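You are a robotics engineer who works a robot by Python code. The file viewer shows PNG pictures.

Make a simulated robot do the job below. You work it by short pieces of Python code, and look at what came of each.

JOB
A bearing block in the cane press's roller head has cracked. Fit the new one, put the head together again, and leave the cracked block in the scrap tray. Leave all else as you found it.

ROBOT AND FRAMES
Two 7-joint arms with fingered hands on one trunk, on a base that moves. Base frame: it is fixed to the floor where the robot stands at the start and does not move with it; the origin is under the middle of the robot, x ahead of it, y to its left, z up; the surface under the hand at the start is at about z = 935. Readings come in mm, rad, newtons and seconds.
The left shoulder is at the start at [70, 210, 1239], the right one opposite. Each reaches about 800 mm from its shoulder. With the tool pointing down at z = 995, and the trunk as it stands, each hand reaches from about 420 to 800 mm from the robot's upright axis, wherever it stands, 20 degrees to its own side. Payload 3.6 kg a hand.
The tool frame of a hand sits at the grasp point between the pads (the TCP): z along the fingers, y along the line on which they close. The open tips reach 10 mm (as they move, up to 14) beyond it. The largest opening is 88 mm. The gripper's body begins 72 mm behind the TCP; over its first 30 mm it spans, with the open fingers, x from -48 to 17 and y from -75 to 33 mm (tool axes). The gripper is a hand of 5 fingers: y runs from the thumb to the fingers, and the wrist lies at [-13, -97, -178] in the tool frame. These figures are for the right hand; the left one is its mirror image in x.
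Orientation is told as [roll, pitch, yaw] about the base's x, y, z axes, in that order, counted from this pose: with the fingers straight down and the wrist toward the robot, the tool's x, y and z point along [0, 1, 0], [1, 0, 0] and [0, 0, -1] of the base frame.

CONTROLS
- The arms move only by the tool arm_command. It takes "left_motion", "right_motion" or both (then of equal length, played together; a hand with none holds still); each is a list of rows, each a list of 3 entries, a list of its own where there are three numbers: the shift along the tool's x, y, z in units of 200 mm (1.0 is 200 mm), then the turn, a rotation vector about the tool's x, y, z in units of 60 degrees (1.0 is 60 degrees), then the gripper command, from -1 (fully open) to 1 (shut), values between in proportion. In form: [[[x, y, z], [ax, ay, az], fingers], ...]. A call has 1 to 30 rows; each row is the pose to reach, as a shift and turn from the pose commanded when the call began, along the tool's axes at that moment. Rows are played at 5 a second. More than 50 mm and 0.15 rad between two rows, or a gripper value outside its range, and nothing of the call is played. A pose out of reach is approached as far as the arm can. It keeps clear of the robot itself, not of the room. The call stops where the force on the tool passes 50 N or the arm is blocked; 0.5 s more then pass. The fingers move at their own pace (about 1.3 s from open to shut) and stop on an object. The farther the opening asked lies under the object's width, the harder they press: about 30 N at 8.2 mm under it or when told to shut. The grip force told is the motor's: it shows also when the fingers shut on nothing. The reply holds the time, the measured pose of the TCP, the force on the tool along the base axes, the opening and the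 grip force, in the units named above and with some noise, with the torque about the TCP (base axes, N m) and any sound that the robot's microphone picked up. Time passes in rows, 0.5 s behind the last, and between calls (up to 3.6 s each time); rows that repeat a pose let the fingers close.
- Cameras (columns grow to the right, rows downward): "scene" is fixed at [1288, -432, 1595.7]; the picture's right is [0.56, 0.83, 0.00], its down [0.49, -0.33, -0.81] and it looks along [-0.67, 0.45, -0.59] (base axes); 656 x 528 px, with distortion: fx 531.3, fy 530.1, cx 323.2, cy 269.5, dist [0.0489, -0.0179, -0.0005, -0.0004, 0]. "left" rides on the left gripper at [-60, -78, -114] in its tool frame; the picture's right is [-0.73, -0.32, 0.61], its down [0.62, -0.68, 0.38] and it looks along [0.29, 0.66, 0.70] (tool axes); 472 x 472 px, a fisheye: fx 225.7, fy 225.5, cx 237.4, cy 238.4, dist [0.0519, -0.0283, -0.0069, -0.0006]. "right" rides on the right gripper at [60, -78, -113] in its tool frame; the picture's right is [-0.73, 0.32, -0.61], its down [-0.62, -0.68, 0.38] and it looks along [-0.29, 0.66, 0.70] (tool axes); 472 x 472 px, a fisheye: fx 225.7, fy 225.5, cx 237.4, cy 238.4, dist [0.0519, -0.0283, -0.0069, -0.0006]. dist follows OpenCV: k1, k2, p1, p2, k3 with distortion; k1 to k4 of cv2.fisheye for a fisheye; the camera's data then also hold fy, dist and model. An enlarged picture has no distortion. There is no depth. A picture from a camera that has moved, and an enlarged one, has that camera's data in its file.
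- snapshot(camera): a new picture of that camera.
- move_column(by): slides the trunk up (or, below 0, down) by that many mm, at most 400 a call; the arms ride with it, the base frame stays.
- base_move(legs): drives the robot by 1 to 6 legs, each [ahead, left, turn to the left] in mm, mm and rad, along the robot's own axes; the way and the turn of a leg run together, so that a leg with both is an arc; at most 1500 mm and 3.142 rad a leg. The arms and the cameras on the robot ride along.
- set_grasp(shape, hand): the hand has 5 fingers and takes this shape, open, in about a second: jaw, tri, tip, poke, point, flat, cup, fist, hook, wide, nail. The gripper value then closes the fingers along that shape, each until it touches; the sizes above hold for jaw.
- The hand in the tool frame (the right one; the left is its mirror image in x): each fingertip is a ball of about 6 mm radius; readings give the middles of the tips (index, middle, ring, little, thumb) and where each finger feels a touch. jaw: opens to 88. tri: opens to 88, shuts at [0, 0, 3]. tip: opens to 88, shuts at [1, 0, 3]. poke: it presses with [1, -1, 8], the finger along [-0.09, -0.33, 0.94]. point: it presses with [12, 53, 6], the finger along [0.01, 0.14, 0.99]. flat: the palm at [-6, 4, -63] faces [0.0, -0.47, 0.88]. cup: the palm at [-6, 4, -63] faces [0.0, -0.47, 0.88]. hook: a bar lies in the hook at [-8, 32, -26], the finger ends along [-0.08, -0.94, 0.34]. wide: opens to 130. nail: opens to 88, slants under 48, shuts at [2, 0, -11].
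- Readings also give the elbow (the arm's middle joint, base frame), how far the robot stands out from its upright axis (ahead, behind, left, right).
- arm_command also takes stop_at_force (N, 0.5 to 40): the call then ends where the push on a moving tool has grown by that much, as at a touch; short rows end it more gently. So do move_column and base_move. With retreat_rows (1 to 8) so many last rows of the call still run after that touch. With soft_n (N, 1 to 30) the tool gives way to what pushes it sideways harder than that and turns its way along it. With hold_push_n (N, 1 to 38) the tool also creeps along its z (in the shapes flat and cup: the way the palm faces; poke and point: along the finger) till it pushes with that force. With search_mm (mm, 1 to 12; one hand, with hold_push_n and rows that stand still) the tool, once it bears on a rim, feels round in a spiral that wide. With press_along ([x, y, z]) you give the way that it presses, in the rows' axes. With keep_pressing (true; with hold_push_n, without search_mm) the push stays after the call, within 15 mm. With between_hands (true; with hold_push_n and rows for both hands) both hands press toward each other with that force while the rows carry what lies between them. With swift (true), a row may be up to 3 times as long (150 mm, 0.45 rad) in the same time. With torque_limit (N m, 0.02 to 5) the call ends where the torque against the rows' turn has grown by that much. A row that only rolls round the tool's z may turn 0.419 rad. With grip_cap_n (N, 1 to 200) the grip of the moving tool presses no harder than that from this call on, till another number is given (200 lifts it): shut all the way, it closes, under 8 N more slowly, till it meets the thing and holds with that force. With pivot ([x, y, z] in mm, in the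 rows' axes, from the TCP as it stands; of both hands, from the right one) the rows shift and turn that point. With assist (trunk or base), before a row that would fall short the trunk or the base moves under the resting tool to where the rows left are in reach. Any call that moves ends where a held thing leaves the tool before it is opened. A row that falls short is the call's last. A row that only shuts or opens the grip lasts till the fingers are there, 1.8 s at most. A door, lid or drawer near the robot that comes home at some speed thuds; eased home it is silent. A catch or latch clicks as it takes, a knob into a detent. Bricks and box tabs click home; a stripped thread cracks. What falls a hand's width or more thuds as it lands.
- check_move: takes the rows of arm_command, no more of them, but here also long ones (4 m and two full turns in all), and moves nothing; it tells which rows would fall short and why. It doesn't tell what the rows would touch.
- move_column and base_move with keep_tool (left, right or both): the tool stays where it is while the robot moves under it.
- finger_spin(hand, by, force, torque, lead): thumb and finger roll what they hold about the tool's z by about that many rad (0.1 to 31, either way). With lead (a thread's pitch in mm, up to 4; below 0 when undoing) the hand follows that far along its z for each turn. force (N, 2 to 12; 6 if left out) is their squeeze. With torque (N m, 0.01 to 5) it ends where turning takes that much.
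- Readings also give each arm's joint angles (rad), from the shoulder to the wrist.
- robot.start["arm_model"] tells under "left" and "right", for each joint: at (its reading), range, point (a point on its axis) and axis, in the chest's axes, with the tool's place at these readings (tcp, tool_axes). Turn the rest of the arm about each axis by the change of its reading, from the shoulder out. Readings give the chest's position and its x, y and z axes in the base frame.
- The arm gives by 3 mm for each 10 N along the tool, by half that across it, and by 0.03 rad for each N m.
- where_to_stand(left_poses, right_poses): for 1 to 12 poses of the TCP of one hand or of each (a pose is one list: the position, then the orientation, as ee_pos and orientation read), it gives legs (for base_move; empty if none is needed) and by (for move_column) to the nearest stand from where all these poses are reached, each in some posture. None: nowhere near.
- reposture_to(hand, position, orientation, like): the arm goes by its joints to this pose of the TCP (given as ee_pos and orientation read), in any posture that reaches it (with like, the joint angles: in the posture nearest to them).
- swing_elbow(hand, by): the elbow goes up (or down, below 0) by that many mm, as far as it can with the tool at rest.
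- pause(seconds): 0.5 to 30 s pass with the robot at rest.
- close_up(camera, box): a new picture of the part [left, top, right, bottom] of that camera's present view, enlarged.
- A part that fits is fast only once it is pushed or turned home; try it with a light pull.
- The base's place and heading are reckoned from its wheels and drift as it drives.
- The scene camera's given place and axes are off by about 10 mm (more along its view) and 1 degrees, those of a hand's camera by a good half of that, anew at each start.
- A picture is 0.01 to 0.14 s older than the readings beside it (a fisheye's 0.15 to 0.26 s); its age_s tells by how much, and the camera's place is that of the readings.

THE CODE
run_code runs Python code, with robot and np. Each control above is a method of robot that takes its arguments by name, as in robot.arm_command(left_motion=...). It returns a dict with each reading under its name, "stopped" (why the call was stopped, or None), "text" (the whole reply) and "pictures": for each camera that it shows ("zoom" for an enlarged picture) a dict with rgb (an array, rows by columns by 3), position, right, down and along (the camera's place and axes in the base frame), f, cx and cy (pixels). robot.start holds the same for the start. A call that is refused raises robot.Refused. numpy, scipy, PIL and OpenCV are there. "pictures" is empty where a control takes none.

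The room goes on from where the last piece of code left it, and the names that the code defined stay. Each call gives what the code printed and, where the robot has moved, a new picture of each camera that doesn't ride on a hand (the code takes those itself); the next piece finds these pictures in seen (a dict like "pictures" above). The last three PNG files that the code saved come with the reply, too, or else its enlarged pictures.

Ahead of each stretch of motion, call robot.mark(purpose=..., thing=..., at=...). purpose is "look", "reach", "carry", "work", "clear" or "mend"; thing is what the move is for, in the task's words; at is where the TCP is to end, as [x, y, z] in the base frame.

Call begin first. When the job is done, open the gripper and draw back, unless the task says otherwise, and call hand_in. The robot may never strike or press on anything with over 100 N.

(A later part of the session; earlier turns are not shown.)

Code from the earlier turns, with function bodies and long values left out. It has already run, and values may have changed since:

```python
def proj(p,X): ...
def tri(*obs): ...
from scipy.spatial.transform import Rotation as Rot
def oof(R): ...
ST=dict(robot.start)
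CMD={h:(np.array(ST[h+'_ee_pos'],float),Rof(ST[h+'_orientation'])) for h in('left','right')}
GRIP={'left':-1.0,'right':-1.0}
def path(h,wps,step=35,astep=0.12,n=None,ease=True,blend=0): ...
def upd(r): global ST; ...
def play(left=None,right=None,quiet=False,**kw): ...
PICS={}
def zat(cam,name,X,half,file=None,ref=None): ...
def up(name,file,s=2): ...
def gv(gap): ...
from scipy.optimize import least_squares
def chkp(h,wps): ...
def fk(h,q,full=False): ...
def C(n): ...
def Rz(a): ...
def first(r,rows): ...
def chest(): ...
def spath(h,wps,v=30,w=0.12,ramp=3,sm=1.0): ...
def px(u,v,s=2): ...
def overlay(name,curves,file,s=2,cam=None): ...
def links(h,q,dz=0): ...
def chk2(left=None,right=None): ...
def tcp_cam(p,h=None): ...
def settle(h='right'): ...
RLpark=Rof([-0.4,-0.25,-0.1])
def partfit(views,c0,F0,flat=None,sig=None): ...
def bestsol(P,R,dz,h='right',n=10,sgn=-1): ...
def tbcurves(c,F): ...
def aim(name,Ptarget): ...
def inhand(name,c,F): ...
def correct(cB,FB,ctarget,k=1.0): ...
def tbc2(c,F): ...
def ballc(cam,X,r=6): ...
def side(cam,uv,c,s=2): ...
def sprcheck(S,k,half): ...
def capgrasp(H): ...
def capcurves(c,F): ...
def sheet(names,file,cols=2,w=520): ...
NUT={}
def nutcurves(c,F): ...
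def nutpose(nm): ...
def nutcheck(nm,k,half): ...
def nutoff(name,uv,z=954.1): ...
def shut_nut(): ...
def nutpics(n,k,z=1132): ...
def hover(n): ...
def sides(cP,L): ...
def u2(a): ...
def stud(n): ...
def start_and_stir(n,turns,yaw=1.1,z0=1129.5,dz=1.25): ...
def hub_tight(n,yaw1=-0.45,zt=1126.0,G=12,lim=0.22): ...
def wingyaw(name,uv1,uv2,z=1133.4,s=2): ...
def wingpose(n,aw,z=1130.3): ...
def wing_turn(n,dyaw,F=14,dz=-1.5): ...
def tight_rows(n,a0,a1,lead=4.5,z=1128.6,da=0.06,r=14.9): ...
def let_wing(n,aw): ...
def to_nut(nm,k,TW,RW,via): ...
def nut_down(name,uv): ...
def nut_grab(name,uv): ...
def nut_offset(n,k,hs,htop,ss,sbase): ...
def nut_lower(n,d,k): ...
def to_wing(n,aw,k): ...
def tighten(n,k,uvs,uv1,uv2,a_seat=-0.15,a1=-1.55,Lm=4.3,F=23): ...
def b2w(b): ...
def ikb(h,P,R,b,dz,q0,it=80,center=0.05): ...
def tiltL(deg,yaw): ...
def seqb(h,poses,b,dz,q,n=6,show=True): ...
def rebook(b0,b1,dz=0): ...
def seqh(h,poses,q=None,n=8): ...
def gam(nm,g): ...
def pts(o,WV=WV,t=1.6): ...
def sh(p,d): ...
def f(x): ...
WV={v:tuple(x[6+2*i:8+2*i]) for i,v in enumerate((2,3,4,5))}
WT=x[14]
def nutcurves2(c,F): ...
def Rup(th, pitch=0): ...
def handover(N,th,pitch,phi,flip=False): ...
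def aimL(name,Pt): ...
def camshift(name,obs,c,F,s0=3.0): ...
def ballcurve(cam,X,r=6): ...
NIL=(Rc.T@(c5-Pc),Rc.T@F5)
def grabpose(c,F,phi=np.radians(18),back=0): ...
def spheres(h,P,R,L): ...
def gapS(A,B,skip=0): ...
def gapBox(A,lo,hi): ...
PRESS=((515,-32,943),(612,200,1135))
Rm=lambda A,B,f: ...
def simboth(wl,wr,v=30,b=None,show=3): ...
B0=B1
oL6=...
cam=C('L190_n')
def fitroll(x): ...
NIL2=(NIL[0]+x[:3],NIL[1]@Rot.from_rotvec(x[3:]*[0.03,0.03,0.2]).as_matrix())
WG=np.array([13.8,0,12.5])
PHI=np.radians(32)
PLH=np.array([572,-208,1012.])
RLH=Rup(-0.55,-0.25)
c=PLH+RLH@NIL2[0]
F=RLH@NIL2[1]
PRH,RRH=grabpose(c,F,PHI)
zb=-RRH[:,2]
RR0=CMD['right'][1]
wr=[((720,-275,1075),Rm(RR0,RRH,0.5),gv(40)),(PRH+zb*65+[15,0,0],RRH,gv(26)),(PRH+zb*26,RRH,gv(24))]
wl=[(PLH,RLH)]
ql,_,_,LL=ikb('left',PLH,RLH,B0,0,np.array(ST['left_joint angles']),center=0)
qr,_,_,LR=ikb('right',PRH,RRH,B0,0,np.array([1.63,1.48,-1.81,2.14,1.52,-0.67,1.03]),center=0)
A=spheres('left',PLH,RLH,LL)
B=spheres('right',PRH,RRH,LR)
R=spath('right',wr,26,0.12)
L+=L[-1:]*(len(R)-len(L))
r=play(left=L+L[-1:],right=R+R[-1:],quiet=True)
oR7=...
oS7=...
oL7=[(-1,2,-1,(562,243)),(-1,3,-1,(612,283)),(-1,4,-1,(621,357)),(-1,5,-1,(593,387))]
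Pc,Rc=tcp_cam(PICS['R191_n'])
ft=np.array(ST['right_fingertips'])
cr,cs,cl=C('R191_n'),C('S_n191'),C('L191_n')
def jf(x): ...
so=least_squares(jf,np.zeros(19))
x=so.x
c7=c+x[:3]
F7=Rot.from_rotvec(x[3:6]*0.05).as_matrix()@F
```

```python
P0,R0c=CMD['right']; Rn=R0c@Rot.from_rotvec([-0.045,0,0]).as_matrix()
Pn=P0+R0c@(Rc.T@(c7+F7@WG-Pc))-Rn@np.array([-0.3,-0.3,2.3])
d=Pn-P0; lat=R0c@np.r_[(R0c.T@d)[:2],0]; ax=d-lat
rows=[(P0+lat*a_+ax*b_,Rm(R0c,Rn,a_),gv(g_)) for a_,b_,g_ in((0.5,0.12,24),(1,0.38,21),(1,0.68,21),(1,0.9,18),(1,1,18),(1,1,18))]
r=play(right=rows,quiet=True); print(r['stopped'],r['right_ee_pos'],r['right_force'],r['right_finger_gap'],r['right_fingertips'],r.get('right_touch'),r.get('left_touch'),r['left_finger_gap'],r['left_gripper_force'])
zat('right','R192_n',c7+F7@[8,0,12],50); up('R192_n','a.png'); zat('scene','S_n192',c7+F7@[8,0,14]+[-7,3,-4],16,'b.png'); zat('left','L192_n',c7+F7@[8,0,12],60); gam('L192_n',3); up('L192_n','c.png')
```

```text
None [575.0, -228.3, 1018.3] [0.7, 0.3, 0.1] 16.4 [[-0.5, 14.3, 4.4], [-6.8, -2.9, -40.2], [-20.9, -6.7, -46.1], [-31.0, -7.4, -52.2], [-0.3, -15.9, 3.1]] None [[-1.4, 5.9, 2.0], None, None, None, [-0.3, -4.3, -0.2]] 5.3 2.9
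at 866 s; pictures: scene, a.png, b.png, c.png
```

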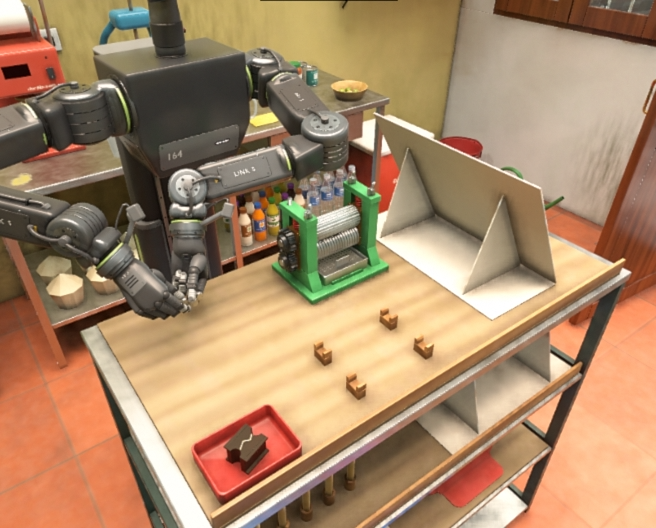

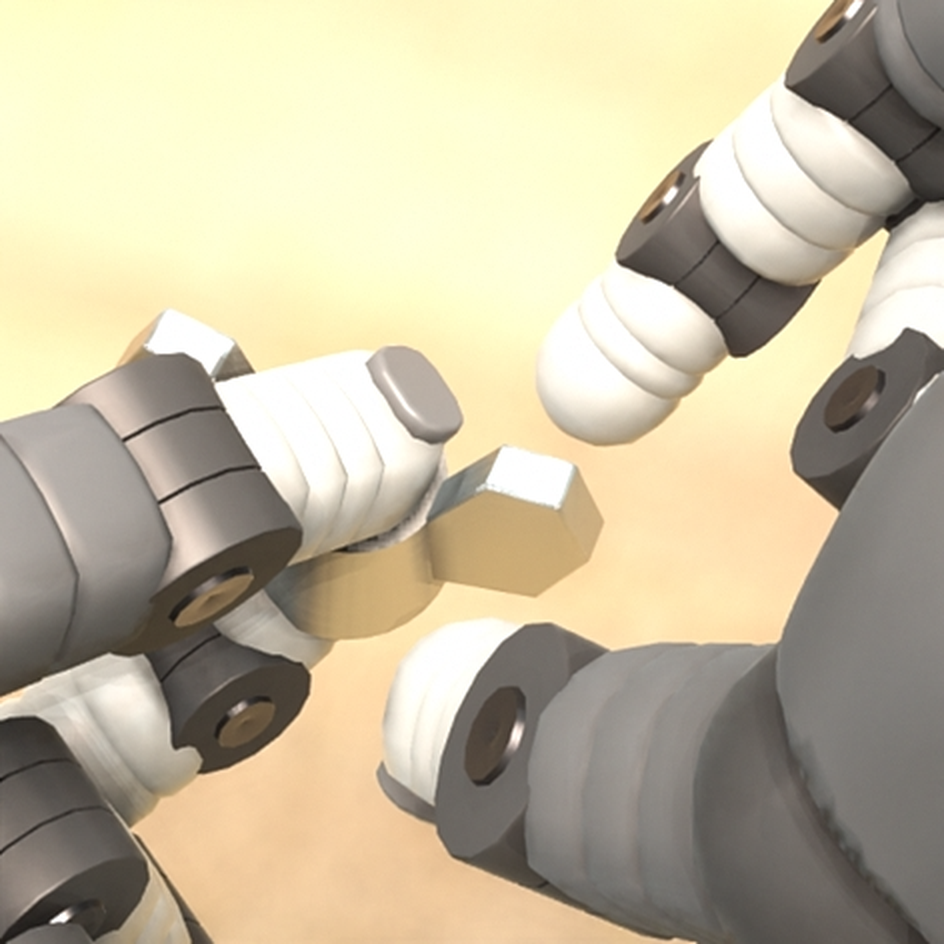

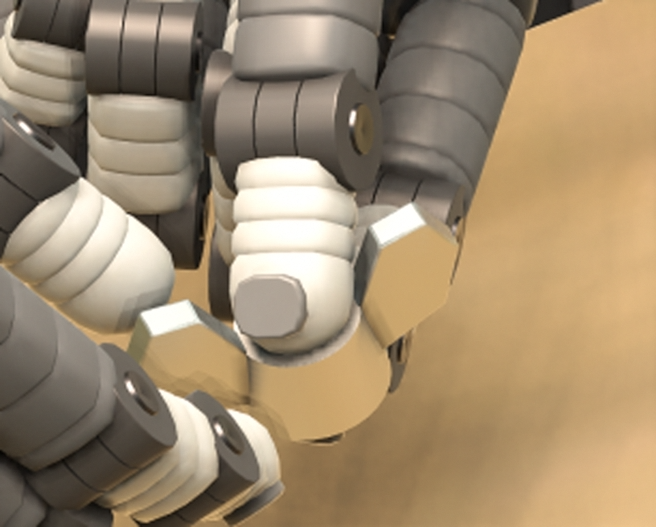

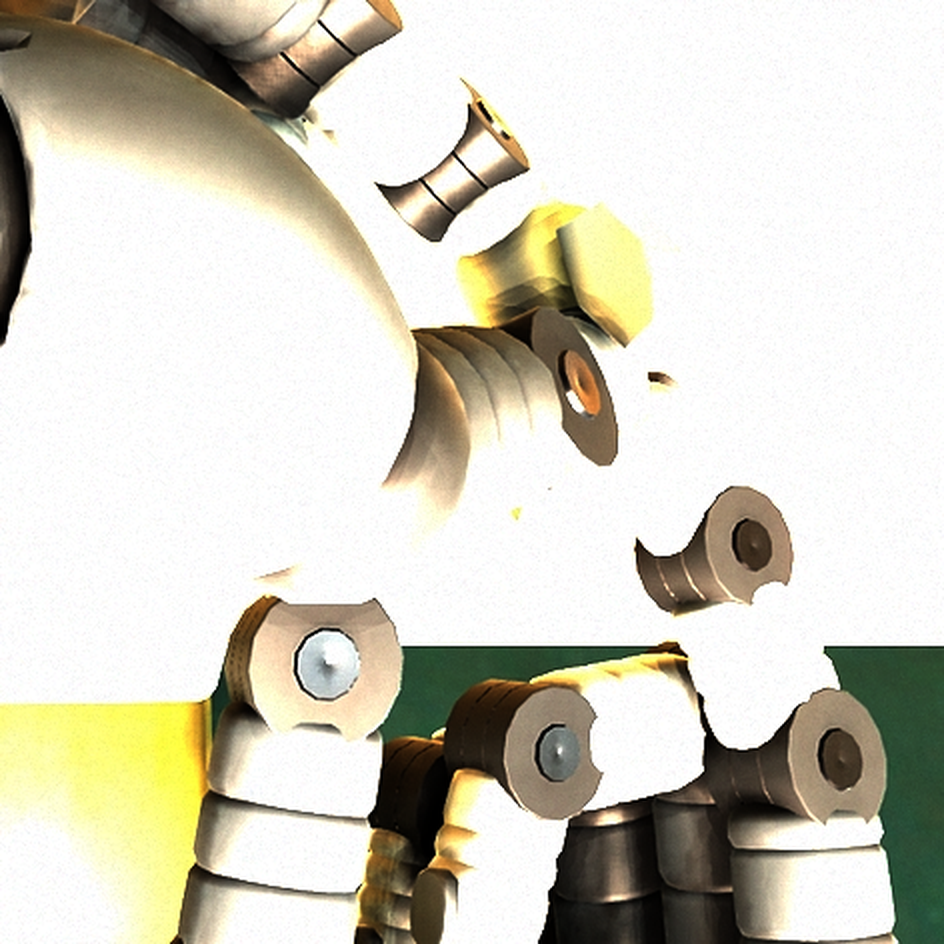

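```python
oR8=[(1,5,1,(504,444)),(1,4,1,(574,463)),(1,4,-1,(560,509)),(1,5,-1,(484,487)),(1,3,1,(604,521)),(1,3,-1,(586,561)),(1,2,-1,(535,596)),(-1,4,1,(168,309)),(-1,5,1,(235,342))]
oS8=[(1,4,-1,(141,313)),(1,5,-1,(188,299)),(1,5,1,(201,323)),(1,4,1,(152,337)),(-1,5,-1,(371,228)),(-1,4,-1,(413,202)),(-1,4,1,(425,224)),(-1,5,1,(381,250)),(-1,3,1,(459,241)),(-1,2,1,(447,297))]
kR,d1=camshift('R192_n',pts(oR8,WV,WT),c7,F7); 
cs=C('S_n192'); dS=least_squares(lambda d: np.r_[np.concatenate([proj(sh(cs,d),c7+F7@np.array(X))-px(*uv,1) for X,uv in pts(oS8,WV,WT)]),(d-x[6:9])/3],x[6:9]).x; kS=sh(cs,dS); print(dS)
Bi,e1=tri((kR,*px(607,372)),(kS,225,462)); Bt,e2=tri((kR,*px(473,707)),(kS,115,278)); print(F7.T@(Bi-c7),e1,F7.T@(Bt-c7),e2)
Pc,Rc=tcp_cam(PICS['R192_n']); ft=np.array(ST['right_fingertips']); print(F7.T@(Pc+d1+Rc@ft[0]-c7),F7.T@(Pc+d1+Rc@ft[4]-c7))
```

```text
R192_n shift [-0.26 -1.84  1.24] rms 0.79
[-7.19  2.54 -3.93]
[14.49 15.6  11.61] [0.2, 0.2] [ 15.35 -14.35  12.42] [0.2, 0.2]
[13.91 14.76 11.43] [ 14.88 -15.43  12.62]
at 866 s; pictures: none, as the robot has not moved
```

```python
P0,R0c=CMD['right']; Pn=P0+F7@np.array([-1.0,0,0.5])
r=play(right=[(Pn,R0c,gv(g_)) for g_ in(14,10,6.5,3)]+[(Pn,R0c,1)]*3,grip_cap_n=9,quiet=True); print(r['stopped'],r['right_ee_pos'],r['right_force'],r['right_finger_gap'],r['right_gripper_force'],r['right_fingertips'],r.get('right_touch'),r.get('left_touch'),r['left_finger_gap'],r['left_gripper_force'],r['left_force'])
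zat('right','R193_n',c7+F7@[8,0,12],50); up('R193_n','a.png'); zat('scene','S_n193',c7+F7@[8,0,14]-dS,16,'b.png')
```

```text
None [576.6, -227.6, 1019.1] [0.3, 0.2, 0.3] 6.9 9.0 [[1.4, 5.1, 2.6], [-7.1, -1.5, -49.3], [-20.9, -5.2, -53.8], [-30.0, -6.9, -57.3], [0.0, -6.8, 1.3]] [[1.4, 1.9, 1.9], None, None, None, [-0.4, -2.0, 0.6]] [[-1.1, 6.2, 2.7], None, None, None, [0.1, -4.5, 0.3]] 5.4 2.7 [-0.6, 0.1, -0.2]
at 869 s; pictures: scene, a.png, b.png
```

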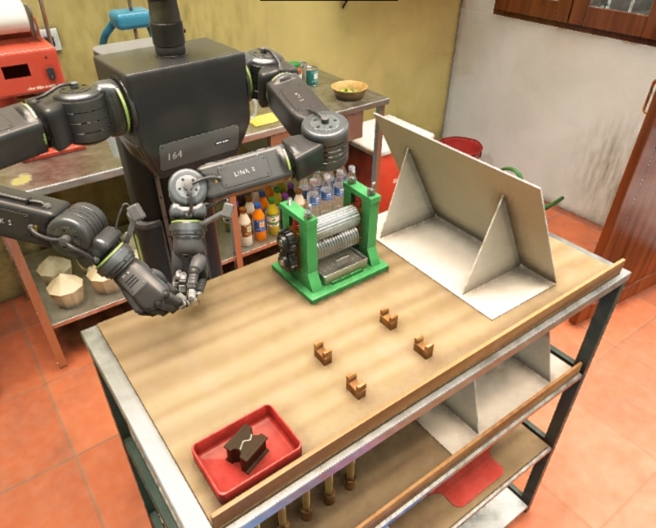

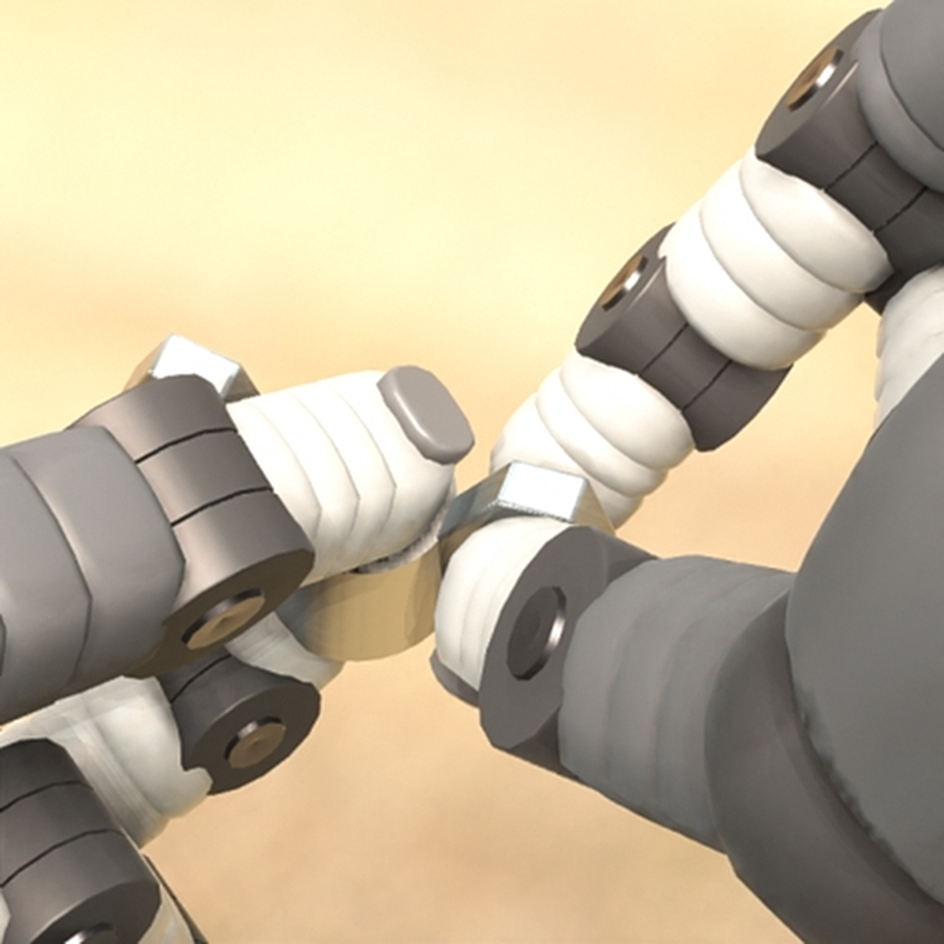

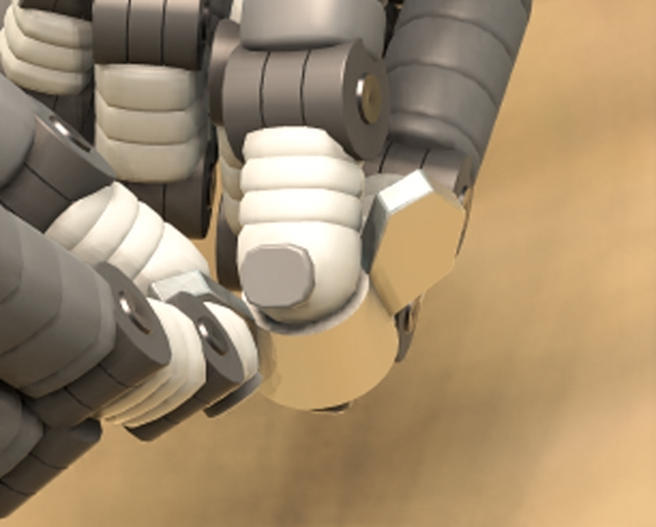

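```python
P0,R0c=CMD['left']
robot.mark(purpose='clear',thing='wing nut',at=P0.tolist())
r=play(left=[(P0,R0c,gv(12)),(P0,R0c,gv(16))],quiet=True); print(r['stopped'],r['right_finger_gap'],r['right_gripper_force'],r['right_fingertips'],r.get('right_touch'),r.get('left_touch'),r['left_finger_gap'],r['left_fingertips'])
zat('right','R194_n',c7+F7@[8,0,12],50); up('R194_n','a.png'); zat('scene','S_n194',c7+F7@[8,0,14]-dS,16,'b.png')
```

```text
None 5.9 8.9 [[1.4, 5.0, 2.1], [-7.1, -1.5, -49.3], [-21.1, -4.2, -54.8], [-31.5, -4.5, -60.2], [-0.5, -5.8, 2.3]] [[1.4, 2.1, 1.5], None, None, None, [1.9, -1.8, 2.9]] None 16.1 [[0.4, 13.1, 3.8], [7.1, -3.6, -40.1], [20.9, -5.1, -49.0], [31.1, -6.0, -53.3], [-0.2, -14.6, 2.2]]
at 871 s; pictures: scene, a.png, b.png
```

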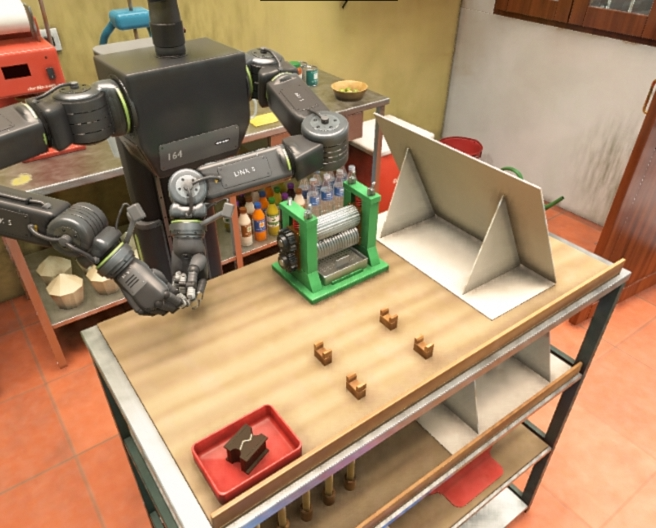

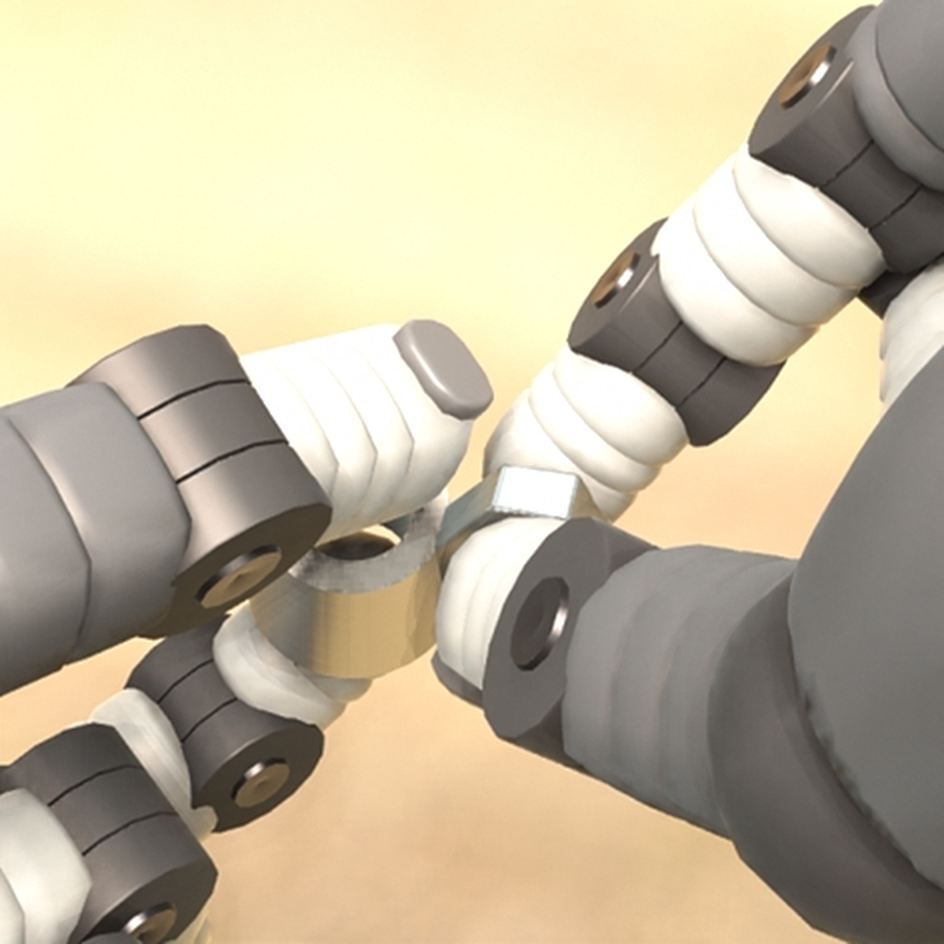

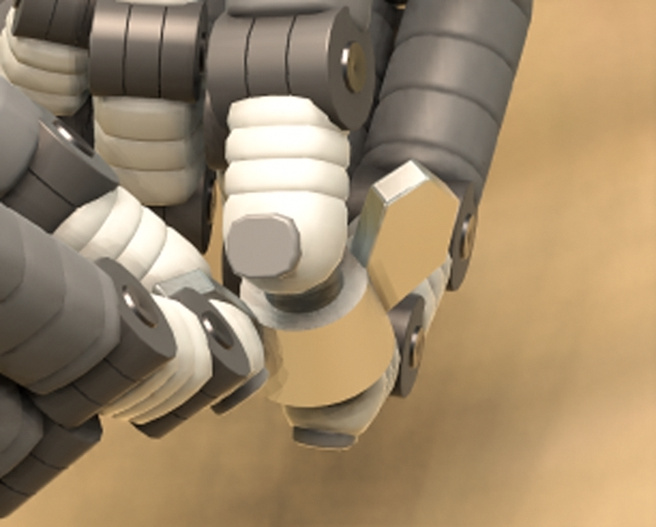

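```python
print({k:(v[0].round(),round(v[1],2)) for k,v in NUT.items()})
Pc,Rc=tcp_cam(PICS['R194_n'])
oR9=[(1,5,1,(502,466)),(1,4,1,(578,475)),(1,4,-1,(568,517)),(1,5,-1,(491,509))]
oS9=[(-1,5,-1,(368,190)),(-1,4,-1,(409,160)),(-1,4,1,(427,178)),(-1,5,1,(385,207)),(-1,3,1,(459,198)),(-1,2,1,(446,258)),(1,4,-1,(154,286)),(1,5,-1,(201,270))]
kR,_=camshift('R193_n',pts([(1,5,1,(511,461)),(1,4,1,(585,477)),(1,4,-1,(571,521)),(1,5,-1,(497,504)),(-1,4,1,(172,333)),(-1,5,1,(241,363))],WV,WT),c7,F7)
cS9=sh(C('S_n194'),dS); c9,F9=partfit([(sh(C('R194_n'),kR['position']-C('R193_n')['position']),2,pts(oR9,WV,WT)),(cS9,1,pts(oS9,WV,WT))],c7,F7,sig=[0.7,0.7])
Pq=Pc+(kR['position']-C('R193_n')['position']); NIR=(Rc.T@(c9-Pq),Rc.T@F9); print(NIR[0].round(1),NIR[1].round(2))
def setpose(cw,wyaw):
    Fw=Rz(wyaw); R=Fw@NIR[1].T; return np.array(cw,float)-R@NIR[0],R
PS,RS_=setpose((605,-205,943+16),-1.05); print(PS,oof(RS_))
PL0,RL0=CMD['left']; zL=RL0[:,2]
wl=[(PL0-zL*42,RL0,gv(36)),((525,-140,1150),Rm(RL0,RLpark,0.15),gv(44)),((530,-70,1240),Rm(RL0,RLpark,0.3),gv(50))]
wr=[(CMD['right'][0]+[12,0,-8],CMD['right'][1]),(PS,RS_)]
GRIP['left']=gv(34); HELD=0; simboth(wl,wr,v=22,show=2); GRIP['left']=gv(16)
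```

```text
{'A': (array([ 660., -119.,  943.]), np.float64(1.97)), 'B': (array([ 660., -178.,  943.]), np.float64(2.0)), 'C': (array([ 638., -304.,  943.]), np.float64(1.99))}
R193_n shift [ 1.21 -0.61  0.29] rms 2.12
c [ 573.3 -212.9 1004.8] yaw -1.495 F [[0.08, 0.98, 0.17], [-0.99, 0.09, -0.07], [-0.08, -0.16, 0.98]] rms 1.01 shifts [array([-0.1,  0.1,  0. ]), array([ 0.1, -0.1, -0. ])]
[ 4.  -2.2 21.6] [[-0.82  0.1   0.56]
 [ 0.12  0.99 -0.  ]
 [-0.55  0.07 -0.83]]
[ 613.04 -218.33  974.7 ] [0.59 0.   0.4 ]
17 8 every row is in reach
0 [ 570. -207. 1012.] [ 576. -227. 1018.] mg 0.16 0.32 e 0.0 gap [5. 1. 1.] tab 39 62 press 24 186 stand 30 [ 0.7 -1.3 -1.8]
2 [ 547. -192. 1021.] [ 592. -225. 1004.] mg 0.09 0.41 e 0.0 gap [30.  1.  3.] tab 47 49 press 27 184 stand 18 [ 0.7 -1.3 -1.7]
4 [ 534. -176. 1052.] [ 604. -221.  987.] mg 0.03 0.54 e 0.0 gap [62.  3. 14.] tab 79 33 press 34 178 stand 4 [ 0.8 -1.4 -1.8]
6 [ 531. -162. 1091.] [ 613. -218.  975.] mg 0.0 0.64 e 0.0 gap [64.  1. 14.] tab 119 22 press 62 174 stand 4 [ 0.9 -1.4 -1.9]
8 [ 527. -147. 1130.] [ 613. -218.  975.] mg 0.0 0.65 e 0.0 gap [81.  1. 14.] tab 159 21 press 64 173 stand 31 [ 1.  -1.4 -2. ]
10 [ 526. -127. 1166.] [ 613. -218.  975.] mg 0.0 0.65 e 0.0 gap [112.   1.  14.] tab 196 21 press 47 173 stand 54 [ 1.1 -1.4 -2.2]
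12 [ 528. -102. 1199.] [ 613. -218.  975.] mg 0.0 0.65 e 0.0 gap [149.   1.  14.] tab 229 21 press 48 173 stand 74 [ 1.2 -1.4 -2.4]
14 [ 529.  -77. 1231.] [ 613. -218.  975.] mg 0.0 0.65 e 0.0 gap [186.   1.  14.] tab 261 21 press 73 173 stand 92 [ 1.3 -1.4 -2.6]
16 [ 530.  -70. 1240.] [ 613. -218.  975.] mg 0.0 0.65 e 0.0 gap [197.   1.  14.] tab 270 21 press 82 173 stand 97 [ 1.3 -1.4 -2.6]
[ 1.98  0.41 -1.45  2.21  1.32 -1.41 -2.64] [ 413.  295. 1359.] [ 1.46  1.27 -1.82  1.87  1.96 -0.47  0.14] [ 342. -516. 1215.]
at 871 s; pictures: scene
```

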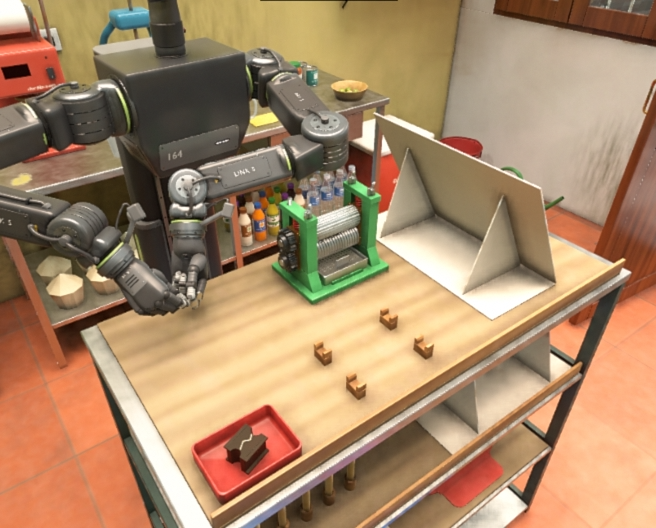

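```python
def fkw(h,q):
    ch,CA_=chest(); P,R=fk(h,np.array(q)); return ch+CA_@P,CA_@R
q0L=np.array(ST['left_joint angles']); print(q0L,fkw('left',q0L)[0],CMD['left'][0])
QA=[[1.55,-0.04,-1.74,1.78,0.76,-1.22,-1.8],[2.05,0.15,-1.85,1.8,0.9,-1.1,-1.75],[2.25,0.65,-1.9,1.85,1.05,-1.0,-1.6],[2.25,1.2,-1.85,1.85,1.2,-1.0,-1.5]]
for q in QA:
    P,R=fkw('left',q); L=links('left',np.array(q)); S=spheres('left',P,R,L); print(P.round(),R[:,2].round(2),'elbow',L[3].round(),'wrist',L[5].round(),'press',round(gapBox(S,*PRESS)),'stand',round(gapBox(S,(440,280,943),(900,600,1210))))
PS,RS_=setpose((612,-195,943+16),-1.14); print(PS,oof(RS_))
wl=[(PL0-zL*25+[0,0,3],RL0,gv(36))]+[(*fkw('left',q),gv(44)) for q in QA[:2]]
wr=[(CMD['right'][0]+[14,0,-3],CMD['right'][1]),(PS,RS_)]
GRIP['left']=gv(34); simboth(wl,wr,v=22,show=2); GRIP['left']=gv(16)
```

```text
[ 1.41 -0.1  -1.72  1.73  0.73 -1.26 -1.8 ] [ 570.46 -209.56 1012.83] [ 572. -208. 1012.]
[ 594. -191. 1052.] [ 0.84 -0.51 -0.17] elbow [ 464.  165. 1226.] wrist [ 449. -124. 1177.] press 33 stand 67
[ 683.  -94. 1227.] [ 0.92 -0.37  0.09] elbow [ 430.  220. 1372.] wrist [ 499.  -56. 1303.] press 68 stand 115
[ 719.  136. 1336.] [0.98 0.09 0.18] elbow [ 348.  358. 1394.] wrist [ 527.  126. 1399.] press 167 stand 138
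[ 667.  385. 1321.] [ 0.84  0.55 -0.03] elbow [ 240.  460. 1318.] wrist [ 490.  335. 1406.] press 212 stand 76
[ 618.81 -209.    974.7 ] [0.59 0.   0.31]
17 7 every row is in reach
0 [ 571. -207. 1013.] [ 577. -227. 1018.] mg 0.16 0.32 e 0.0 gap [5. 1. 1.] tab 39 63 press 24 186 stand 31 [ 0.7 -1.3 -1.8]
2 [ 561. -196. 1026.] [ 597. -222. 1005.] mg 0.12 0.42 e 0.0 gap [22.  0.  1.] tab 51 50 press 29 181 stand 20 [ 0.7 -1.3 -1.8]
4 [ 589. -190. 1051.] [ 614. -212.  982.] mg 0.14 0.56 e 0.0 gap [36.  9. 14.] tab 74 28 press 32 169 stand 13 [ 0.7 -1.3 -1.8]
6 [ 610. -173. 1083.] [ 619. -209.  975.] mg 0.12 0.6 e 0.0 gap [42. 11. 14.] tab 105 21 press 39 166 stand 2 [ 0.7 -1.3 -1.9]
8 [ 627. -155. 1117.] [ 619. -209.  975.] mg 0.1 0.6 e 0.0 gap [55. 11. 14.] tab 137 21 press 57 166 stand -1 [ 0.7 -1.3 -1.9]
10 [ 644. -136. 1151.] [ 619. -209.  975.] mg 0.09 0.6 e 0.0 gap [77.  8. 14.] tab 169 21 press 58 166 stand 6 [ 0.7 -1.3 -1.9]
12 [ 662. -118. 1185.] [ 619. -209.  975.] mg 0.08 0.6 e 0.0 gap [106.  11.  14.] tab 202 21 press 53 166 stand 18 [ 0.7 -1.3 -1.9]
14 [ 678. -100. 1218.] [ 619. -209.  975.] mg 0.09 0.6 e 0.0 gap [137.  11.  14.] tab 232 21 press 62 166 stand 31 [ 0.7 -1.3 -2. ]
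16 [ 683.  -94. 1227.] [ 619. -209.  975.] mg 0.09 0.6 e 0.0 gap [147.  11.  14.] tab 242 21 press 68 166 stand 35 [ 0.7 -1.3 -2. ]
[ 1.76  0.19 -1.55  1.8   0.75 -1.33 -1.97] [ 454.  233. 1295.] [ 1.49  1.26 -1.87  1.91  1.74 -0.41  0.43] [ 346. -514. 1217.]
at 871 s; pictures: scene
```

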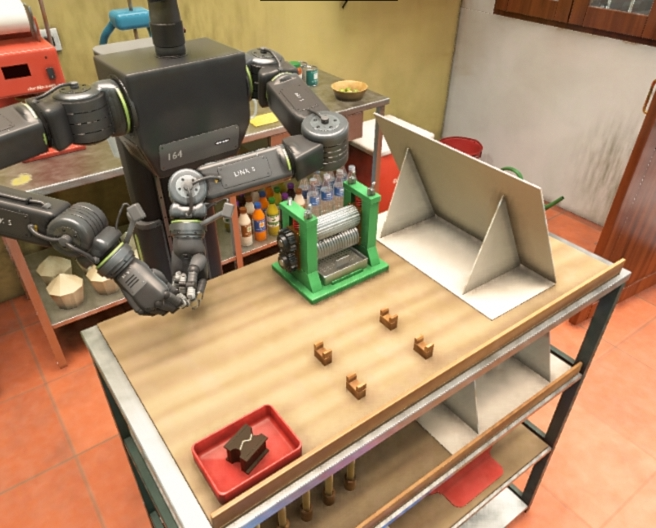

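```python
QA=[[1.58,-0.09,-1.76,1.75,0.78,-1.2,-1.8],[2.1,0.02,-1.9,1.72,0.92,-1.08,-1.75]]
wl=[(PL0-zL*22+[0,0,3],RL0,gv(36))]+[(*fkw('left',q),gv(44)) for q in QA]; print([w[0].round() for w in wl])
robot.mark(purpose='mend',thing='fallen wing nut',at=PS.tolist())
GRIP['left']=gv(34); L=spath('left',wl,22,0.12); R=spath('right',wr,11,0.06); GRIP['left']=gv(16)
L=[(PL0,RL0,gv(26)),(PL0,RL0,gv(34)),(PL0,RL0,gv(34))]+L; R=[(*CMD['right'],1)]*3+R
print(len(L),len(R)); assert 'every row' in chk2(L,R)
r=play(left=L,right=R,quiet=True)
for h in CMD: print(h,r['stopped'],r[h+'_ee_pos'],r[h+'_orientation'],r[h+'_joint angles'],r[h+'_elbow'],r[h+'_force'],r[h+'_finger_gap'],r[h+'_gripper_force'],r.get(h+'_touch'),r[h+'_fingertips'])
cw=np.array([612,-195,959.])
zat('right','R195_n',cw+[0,0,10],50); up('R195_n','a.png'); zat('scene','S_n195',cw+[0,0,8]-dS,16,'b.png')
```

```text
[array([ 554., -197., 1020.]), array([ 588., -207., 1054.]), array([ 681., -131., 1227.])]
19 14
left None [680.6, -133.0, 1226.6] [-1.915, 1.268, 0.822] [1.923, 0.058, -1.724, 1.724, 0.819, -1.236, -1.881] [445.5, 196.6, 1342.1] [0.2, -0.3, 1.3] 42.7 0.0 None [[0.1, 27.8, 2.3], [7.1, -3.6, -40.1], [20.8, -6.1, -46.4], [31.3, -5.7, -52.7], [0.7, -27.6, 1.5]]
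right None [619.7, -209.7, 973.2] [0.587, 0.004, 0.312] [1.508, 1.264, -1.897, 1.911, 1.744, -0.4, 0.424] [344.1, -511.5, 1220.0] [-0.2, -0.9, 0.1] 4.7 9.3 [[1.8, 1.7, 2.0], None, None, None, [1.0, -2.3, 1.7]] [[1.6, 5.0, 2.9], [-7.1, -1.5, -49.3], [-21.1, -4.2, -54.8], [-31.5, -4.5, -60.2], [0.9, -6.8, 1.8]]
at 875 s; pictures: scene, a.png, b.png
```

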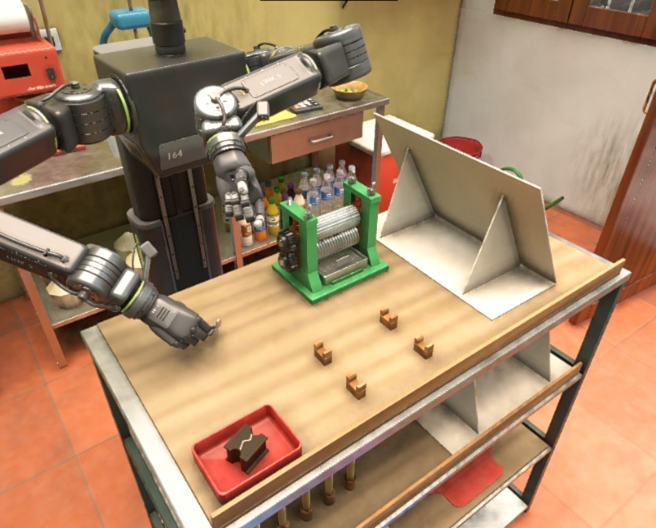

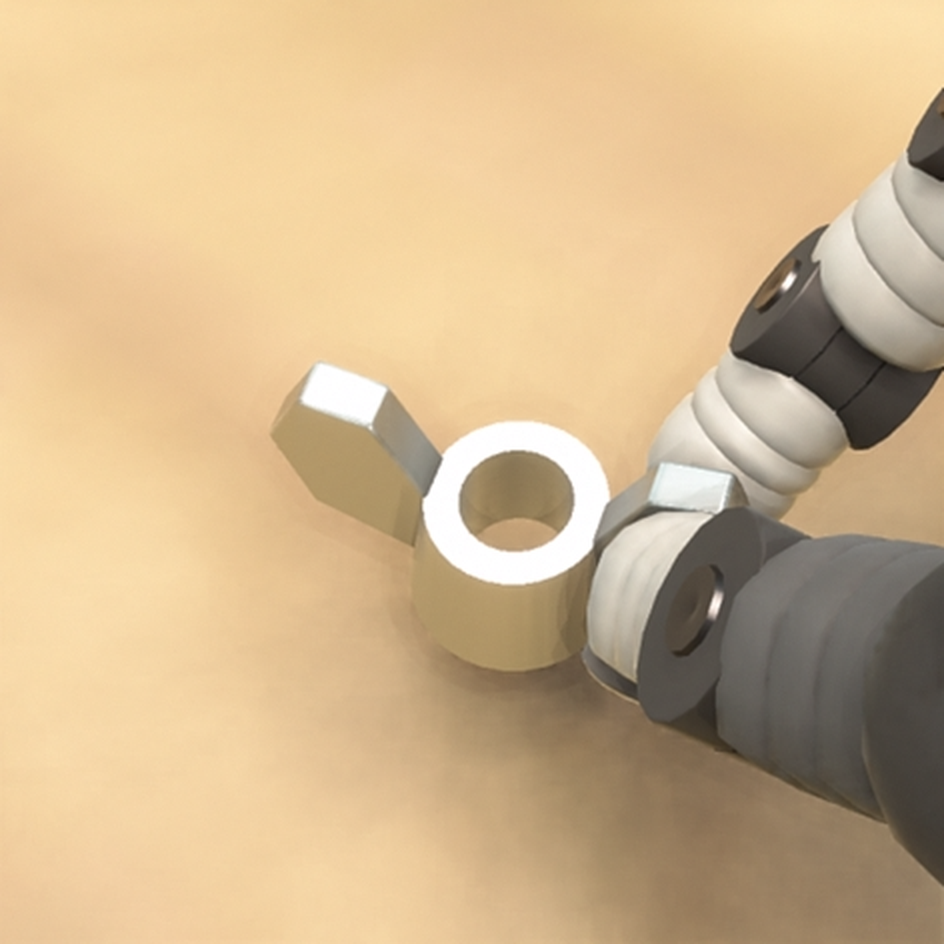

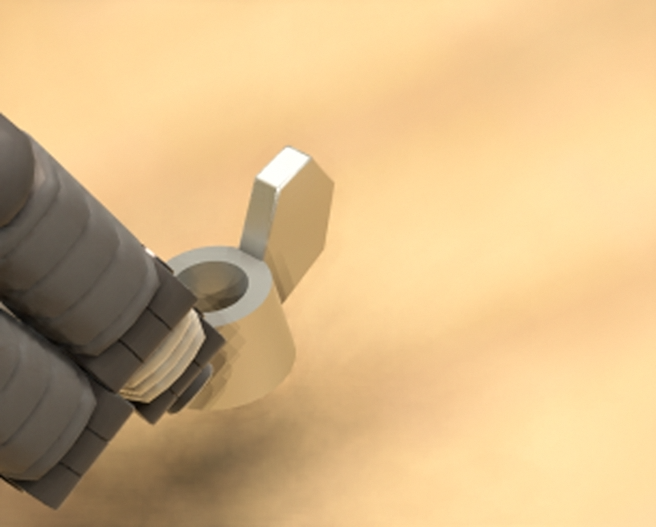

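```python
oRa=[(-1,4,1,(318,363)),(-1,5,1,(387,387)),(-1,5,-1,(373,431)),(-1,4,-1,(301,405)),(-1,3,-1,(271,431)),(-1,2,-1,(316,500)),(1,5,1,(660,463)),(1,4,1,(733,472)),(1,4,-1,(723,513)),(1,5,-1,(649,505))]
oSa=[(-1,5,-1,(256,177)),(-1,4,-1,(288,146)),(-1,4,1,(309,156)),(-1,5,1,(276,188)),(-1,3,1,(334,182)),(-1,2,1,(325,246))]
ca,Fa=partfit([(C('R195_n'),2,pts(oRa,WV,WT)+[((0,0,11.1),(517,501))]),(C('S_n195'),1,pts(oSa,WV,WT)+[((0,0,11.1),(213,286))])],cw,Rz(-1.14),sig=[0.01,8])
Pc,Rc=tcp_cam(PICS['R195_n']); NIR2=(Rc.T@(ca-Pc),Rc.T@Fa); print(Pc,NIR2[0].round(1),NIR2[1].round(2),NIR[0].round(1))
overlay('R195_n',nutcurves2(ca,Fa),'a.png')
```

```text
c [ 614.2 -196.3  957.1] yaw -1.176 F [[0.39, 0.92, -0.02], [-0.92, 0.39, -0.0], [0.0, 0.02, 1.0]] rms 1.0 shifts [array([-0., -0., -0.]), array([1.8, 0.2, 3.1])]
[ 619.35 -211.68  974.1 ] [ 4.1 -0.2 23.1] [[-0.83  0.08  0.56]
 [ 0.08  1.   -0.02]
 [-0.56  0.03 -0.83]] [ 4.  -2.2 21.6]
at 875 s; pictures: a.png
```

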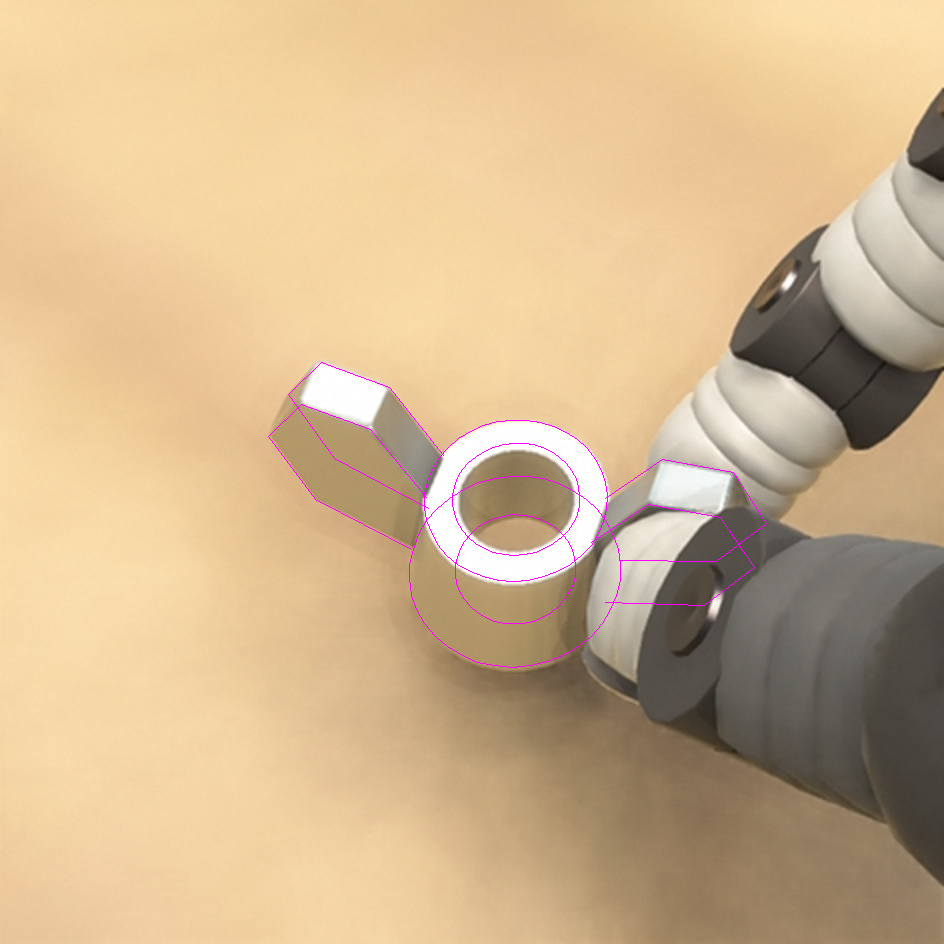

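```python
QB=[[2.2,0.4,-1.85,1.78,0.95,-1.08,-1.72],[2.28,1.0,-1.85,1.85,1.12,-1.0,-1.55]]
wl=[(*fkw('left',q),gv(44)) for q in QB]; print([w[0].round() for w in wl])
P0,R0c=CMD['right']; Pn=P0-[0,0,14.4]
L=spath('left',wl,32,0.12); R=path('right',[(Pn,R0c,1)],n=len(L))
q=np.array(ST['left_joint angles'])
for i,l in enumerate(L):
    q,e,mg,LL=ikb('left',l[0],l[1],B0,0,q,it=20,center=0.0)
    if i%3==0 or i==len(L)-1: print(i,l[0].round(),LL[3].round(),round(mg,2),round(gapBox(spheres('left',l[0],l[1],LL),(440,280,943),(900,600,1210))))
print(chk2(L,R))
```

```text
[array([ 723.,   30., 1339.]), array([ 695.,  298., 1367.])]
0 [ 682. -129. 1229.] [ 448.  196. 1341.] 0.18 100
3 [ 698.  -68. 1271.] [ 436.  243. 1353.] 0.17 93
6 [ 718.    8. 1323.] [ 416.  291. 1361.] 0.18 99
9 [ 716.   96. 1346.] [ 387.  346. 1353.] 0.19 102
12 [ 707.  190. 1355.] [ 348.  397. 1336.] 0.22 103
15 [ 697.  280. 1365.] [ 309.  431. 1321.] 0.26 111
17 [ 695.  298. 1367.] [ 302.  435. 1318.] 0.27 113
every row is in reach
at 875 s; pictures: scene
```

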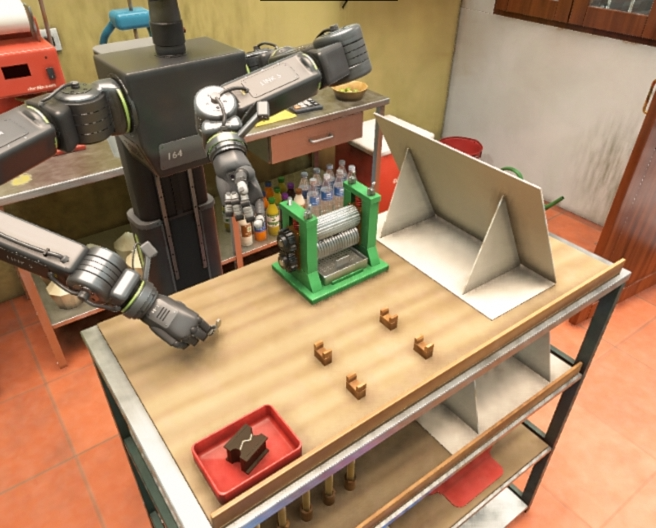

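```python
robot.mark(purpose='mend',thing='fallen wing nut',at=Pn.tolist())
R=path('right',[(Pn+[0,0,0.6],R0c,1)],n=len(L))
r=play(left=L,right=R,quiet=True)
for h in CMD: print(h,r['stopped'],r[h+'_ee_pos'],r[h+'_joint angles'],r[h+'_elbow'],r[h+'_force'],r[h+'_finger_gap'],r[h+'_gripper_force'],r.get(h+'_touch'))
zat('right','R196_n',ca+[0,0,-4],50); zat('scene','S_n196',ca+[0,0,-6],16,'b.png')
Pc,Rc=tcp_cam(PICS['R196_n']); print(Pc,Pc+Rc@NIR2[0],r['chest position']); overlay('R196_n',nutcurves2(Pc+Rc@NIR2[0],Rc@NIR2[1]),'a.png')
```

```text
left None [693.5, 296.8, 1367.5] [2.061, 1.011, -1.557, 1.857, 1.061, -1.126, -1.609] [296.4, 436.0, 1323.1] [0.2, -0.2, -0.6] 42.7 0.2 None
right None [618.9, -209.3, 960.5] [1.475, 1.251, -1.897, 1.888, 1.756, -0.372, 0.393] [348.8, -510.6, 1218.1] [-1.0, -1.0, 0.8] 5.0 8.9 [[2.3, 2.5, 1.8], None, None, None, [1.2, -2.1, 1.6]]
[ 619.58 -210.14  960.59] [ 614.39 -194.82  943.62] [111.4, -40.0, 1239.4]
at 880 s; pictures: scene, b.png, a.png
```

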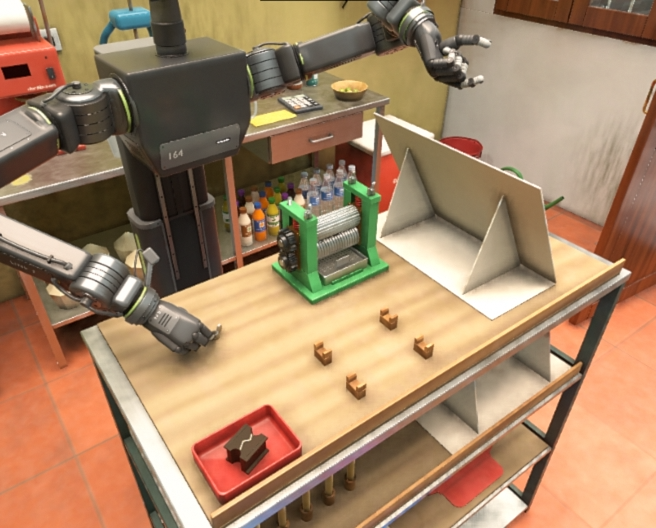

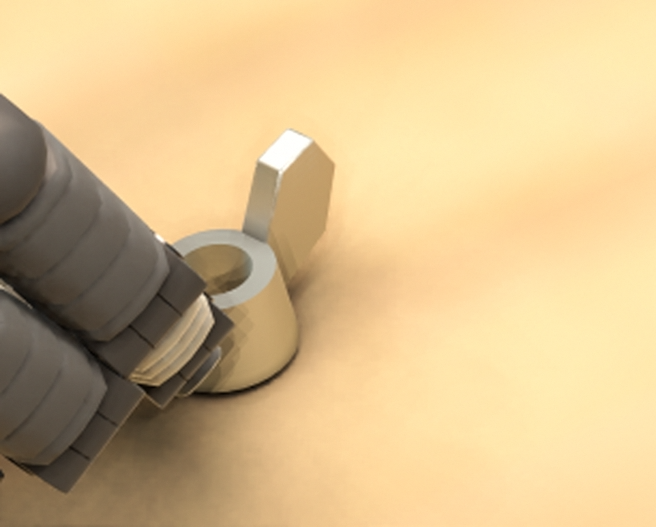

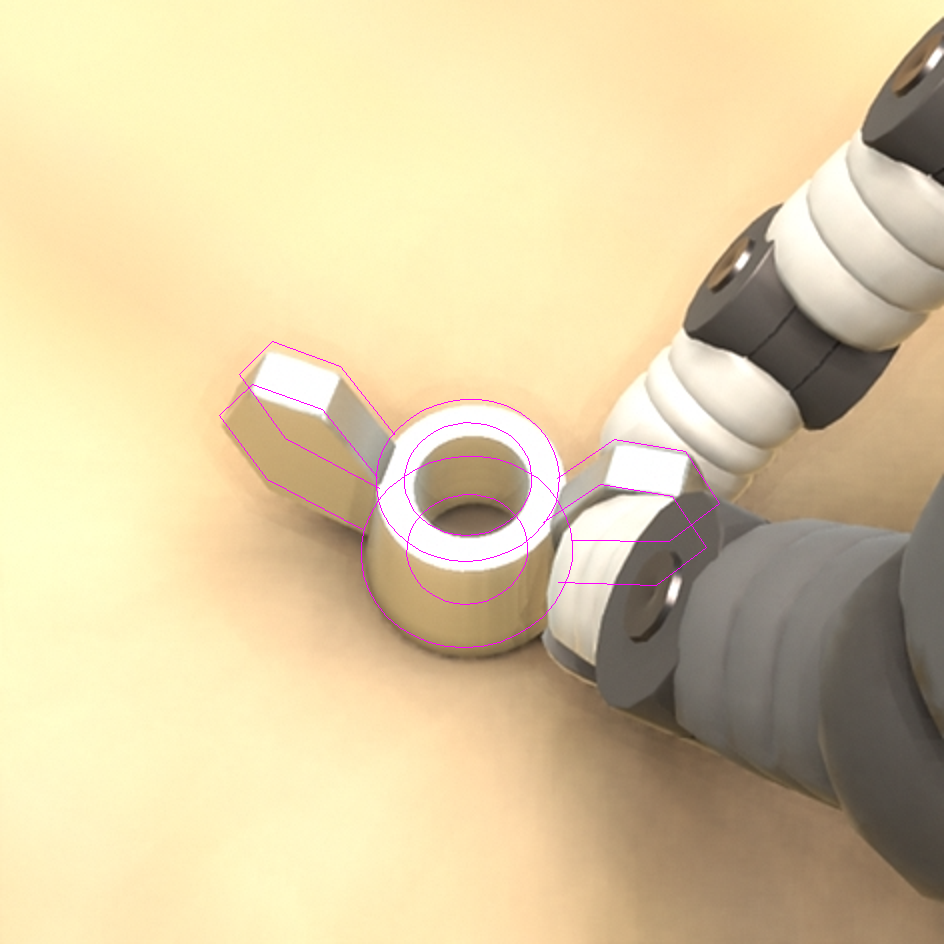

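```python
cD=Pc+Rc@NIR2[0]; NUT['D']=(np.r_[cD[:2],943.],-1.176+np.pi); T,R=nutpose('D'); Tc=aim('R196_n',T+[0,0,4])
P0,R0c=CMD['right']; P1=P0-[0,0,0.6]
robot.mark(purpose='reach',thing='wing nut',at=T.tolist())
rows=[(P1,R0c,gv(8)),(P1,R0c,gv(16)),(P1,R0c,gv(24)),(P1,R0c,gv(28))]
for f_ in(0.1,0.3,0.52,0.74,0.92,1,1): rows.append((P1+(Tc-P1)*f_+[0,0,1.5*np.sin(np.pi*f_)],Rm(R0c,R,f_),gv(28)))
assert 'every row' in first(None,rows)
r=play(right=rows,quiet=True); print(r['stopped'],r['right_ee_pos'],r['right_force'],r['right_finger_gap'],r.get('right_touch'),r['right_joint angles'])
nutcheck('D',197,20)
```

```text
None [614.3, -194.5, 957.4] [0.4, -0.6, 0.8] 24.2 None [1.531, 1.096, -1.901, 2.112, 0.775, -0.86, 1.054]
cam [ 612.42 -194.84  959.15] want [ 614.59 -195.28  954.4 ] [[0.3, 20.5, 3.7], [-7.4, -3.5, -39.1], [-20.3, -4.4, -47.4], [-29.7, -6.4, -51.9], [0.2, -21.0, 3.1]]
at 885 s; pictures: scene, s.png, r.png
```

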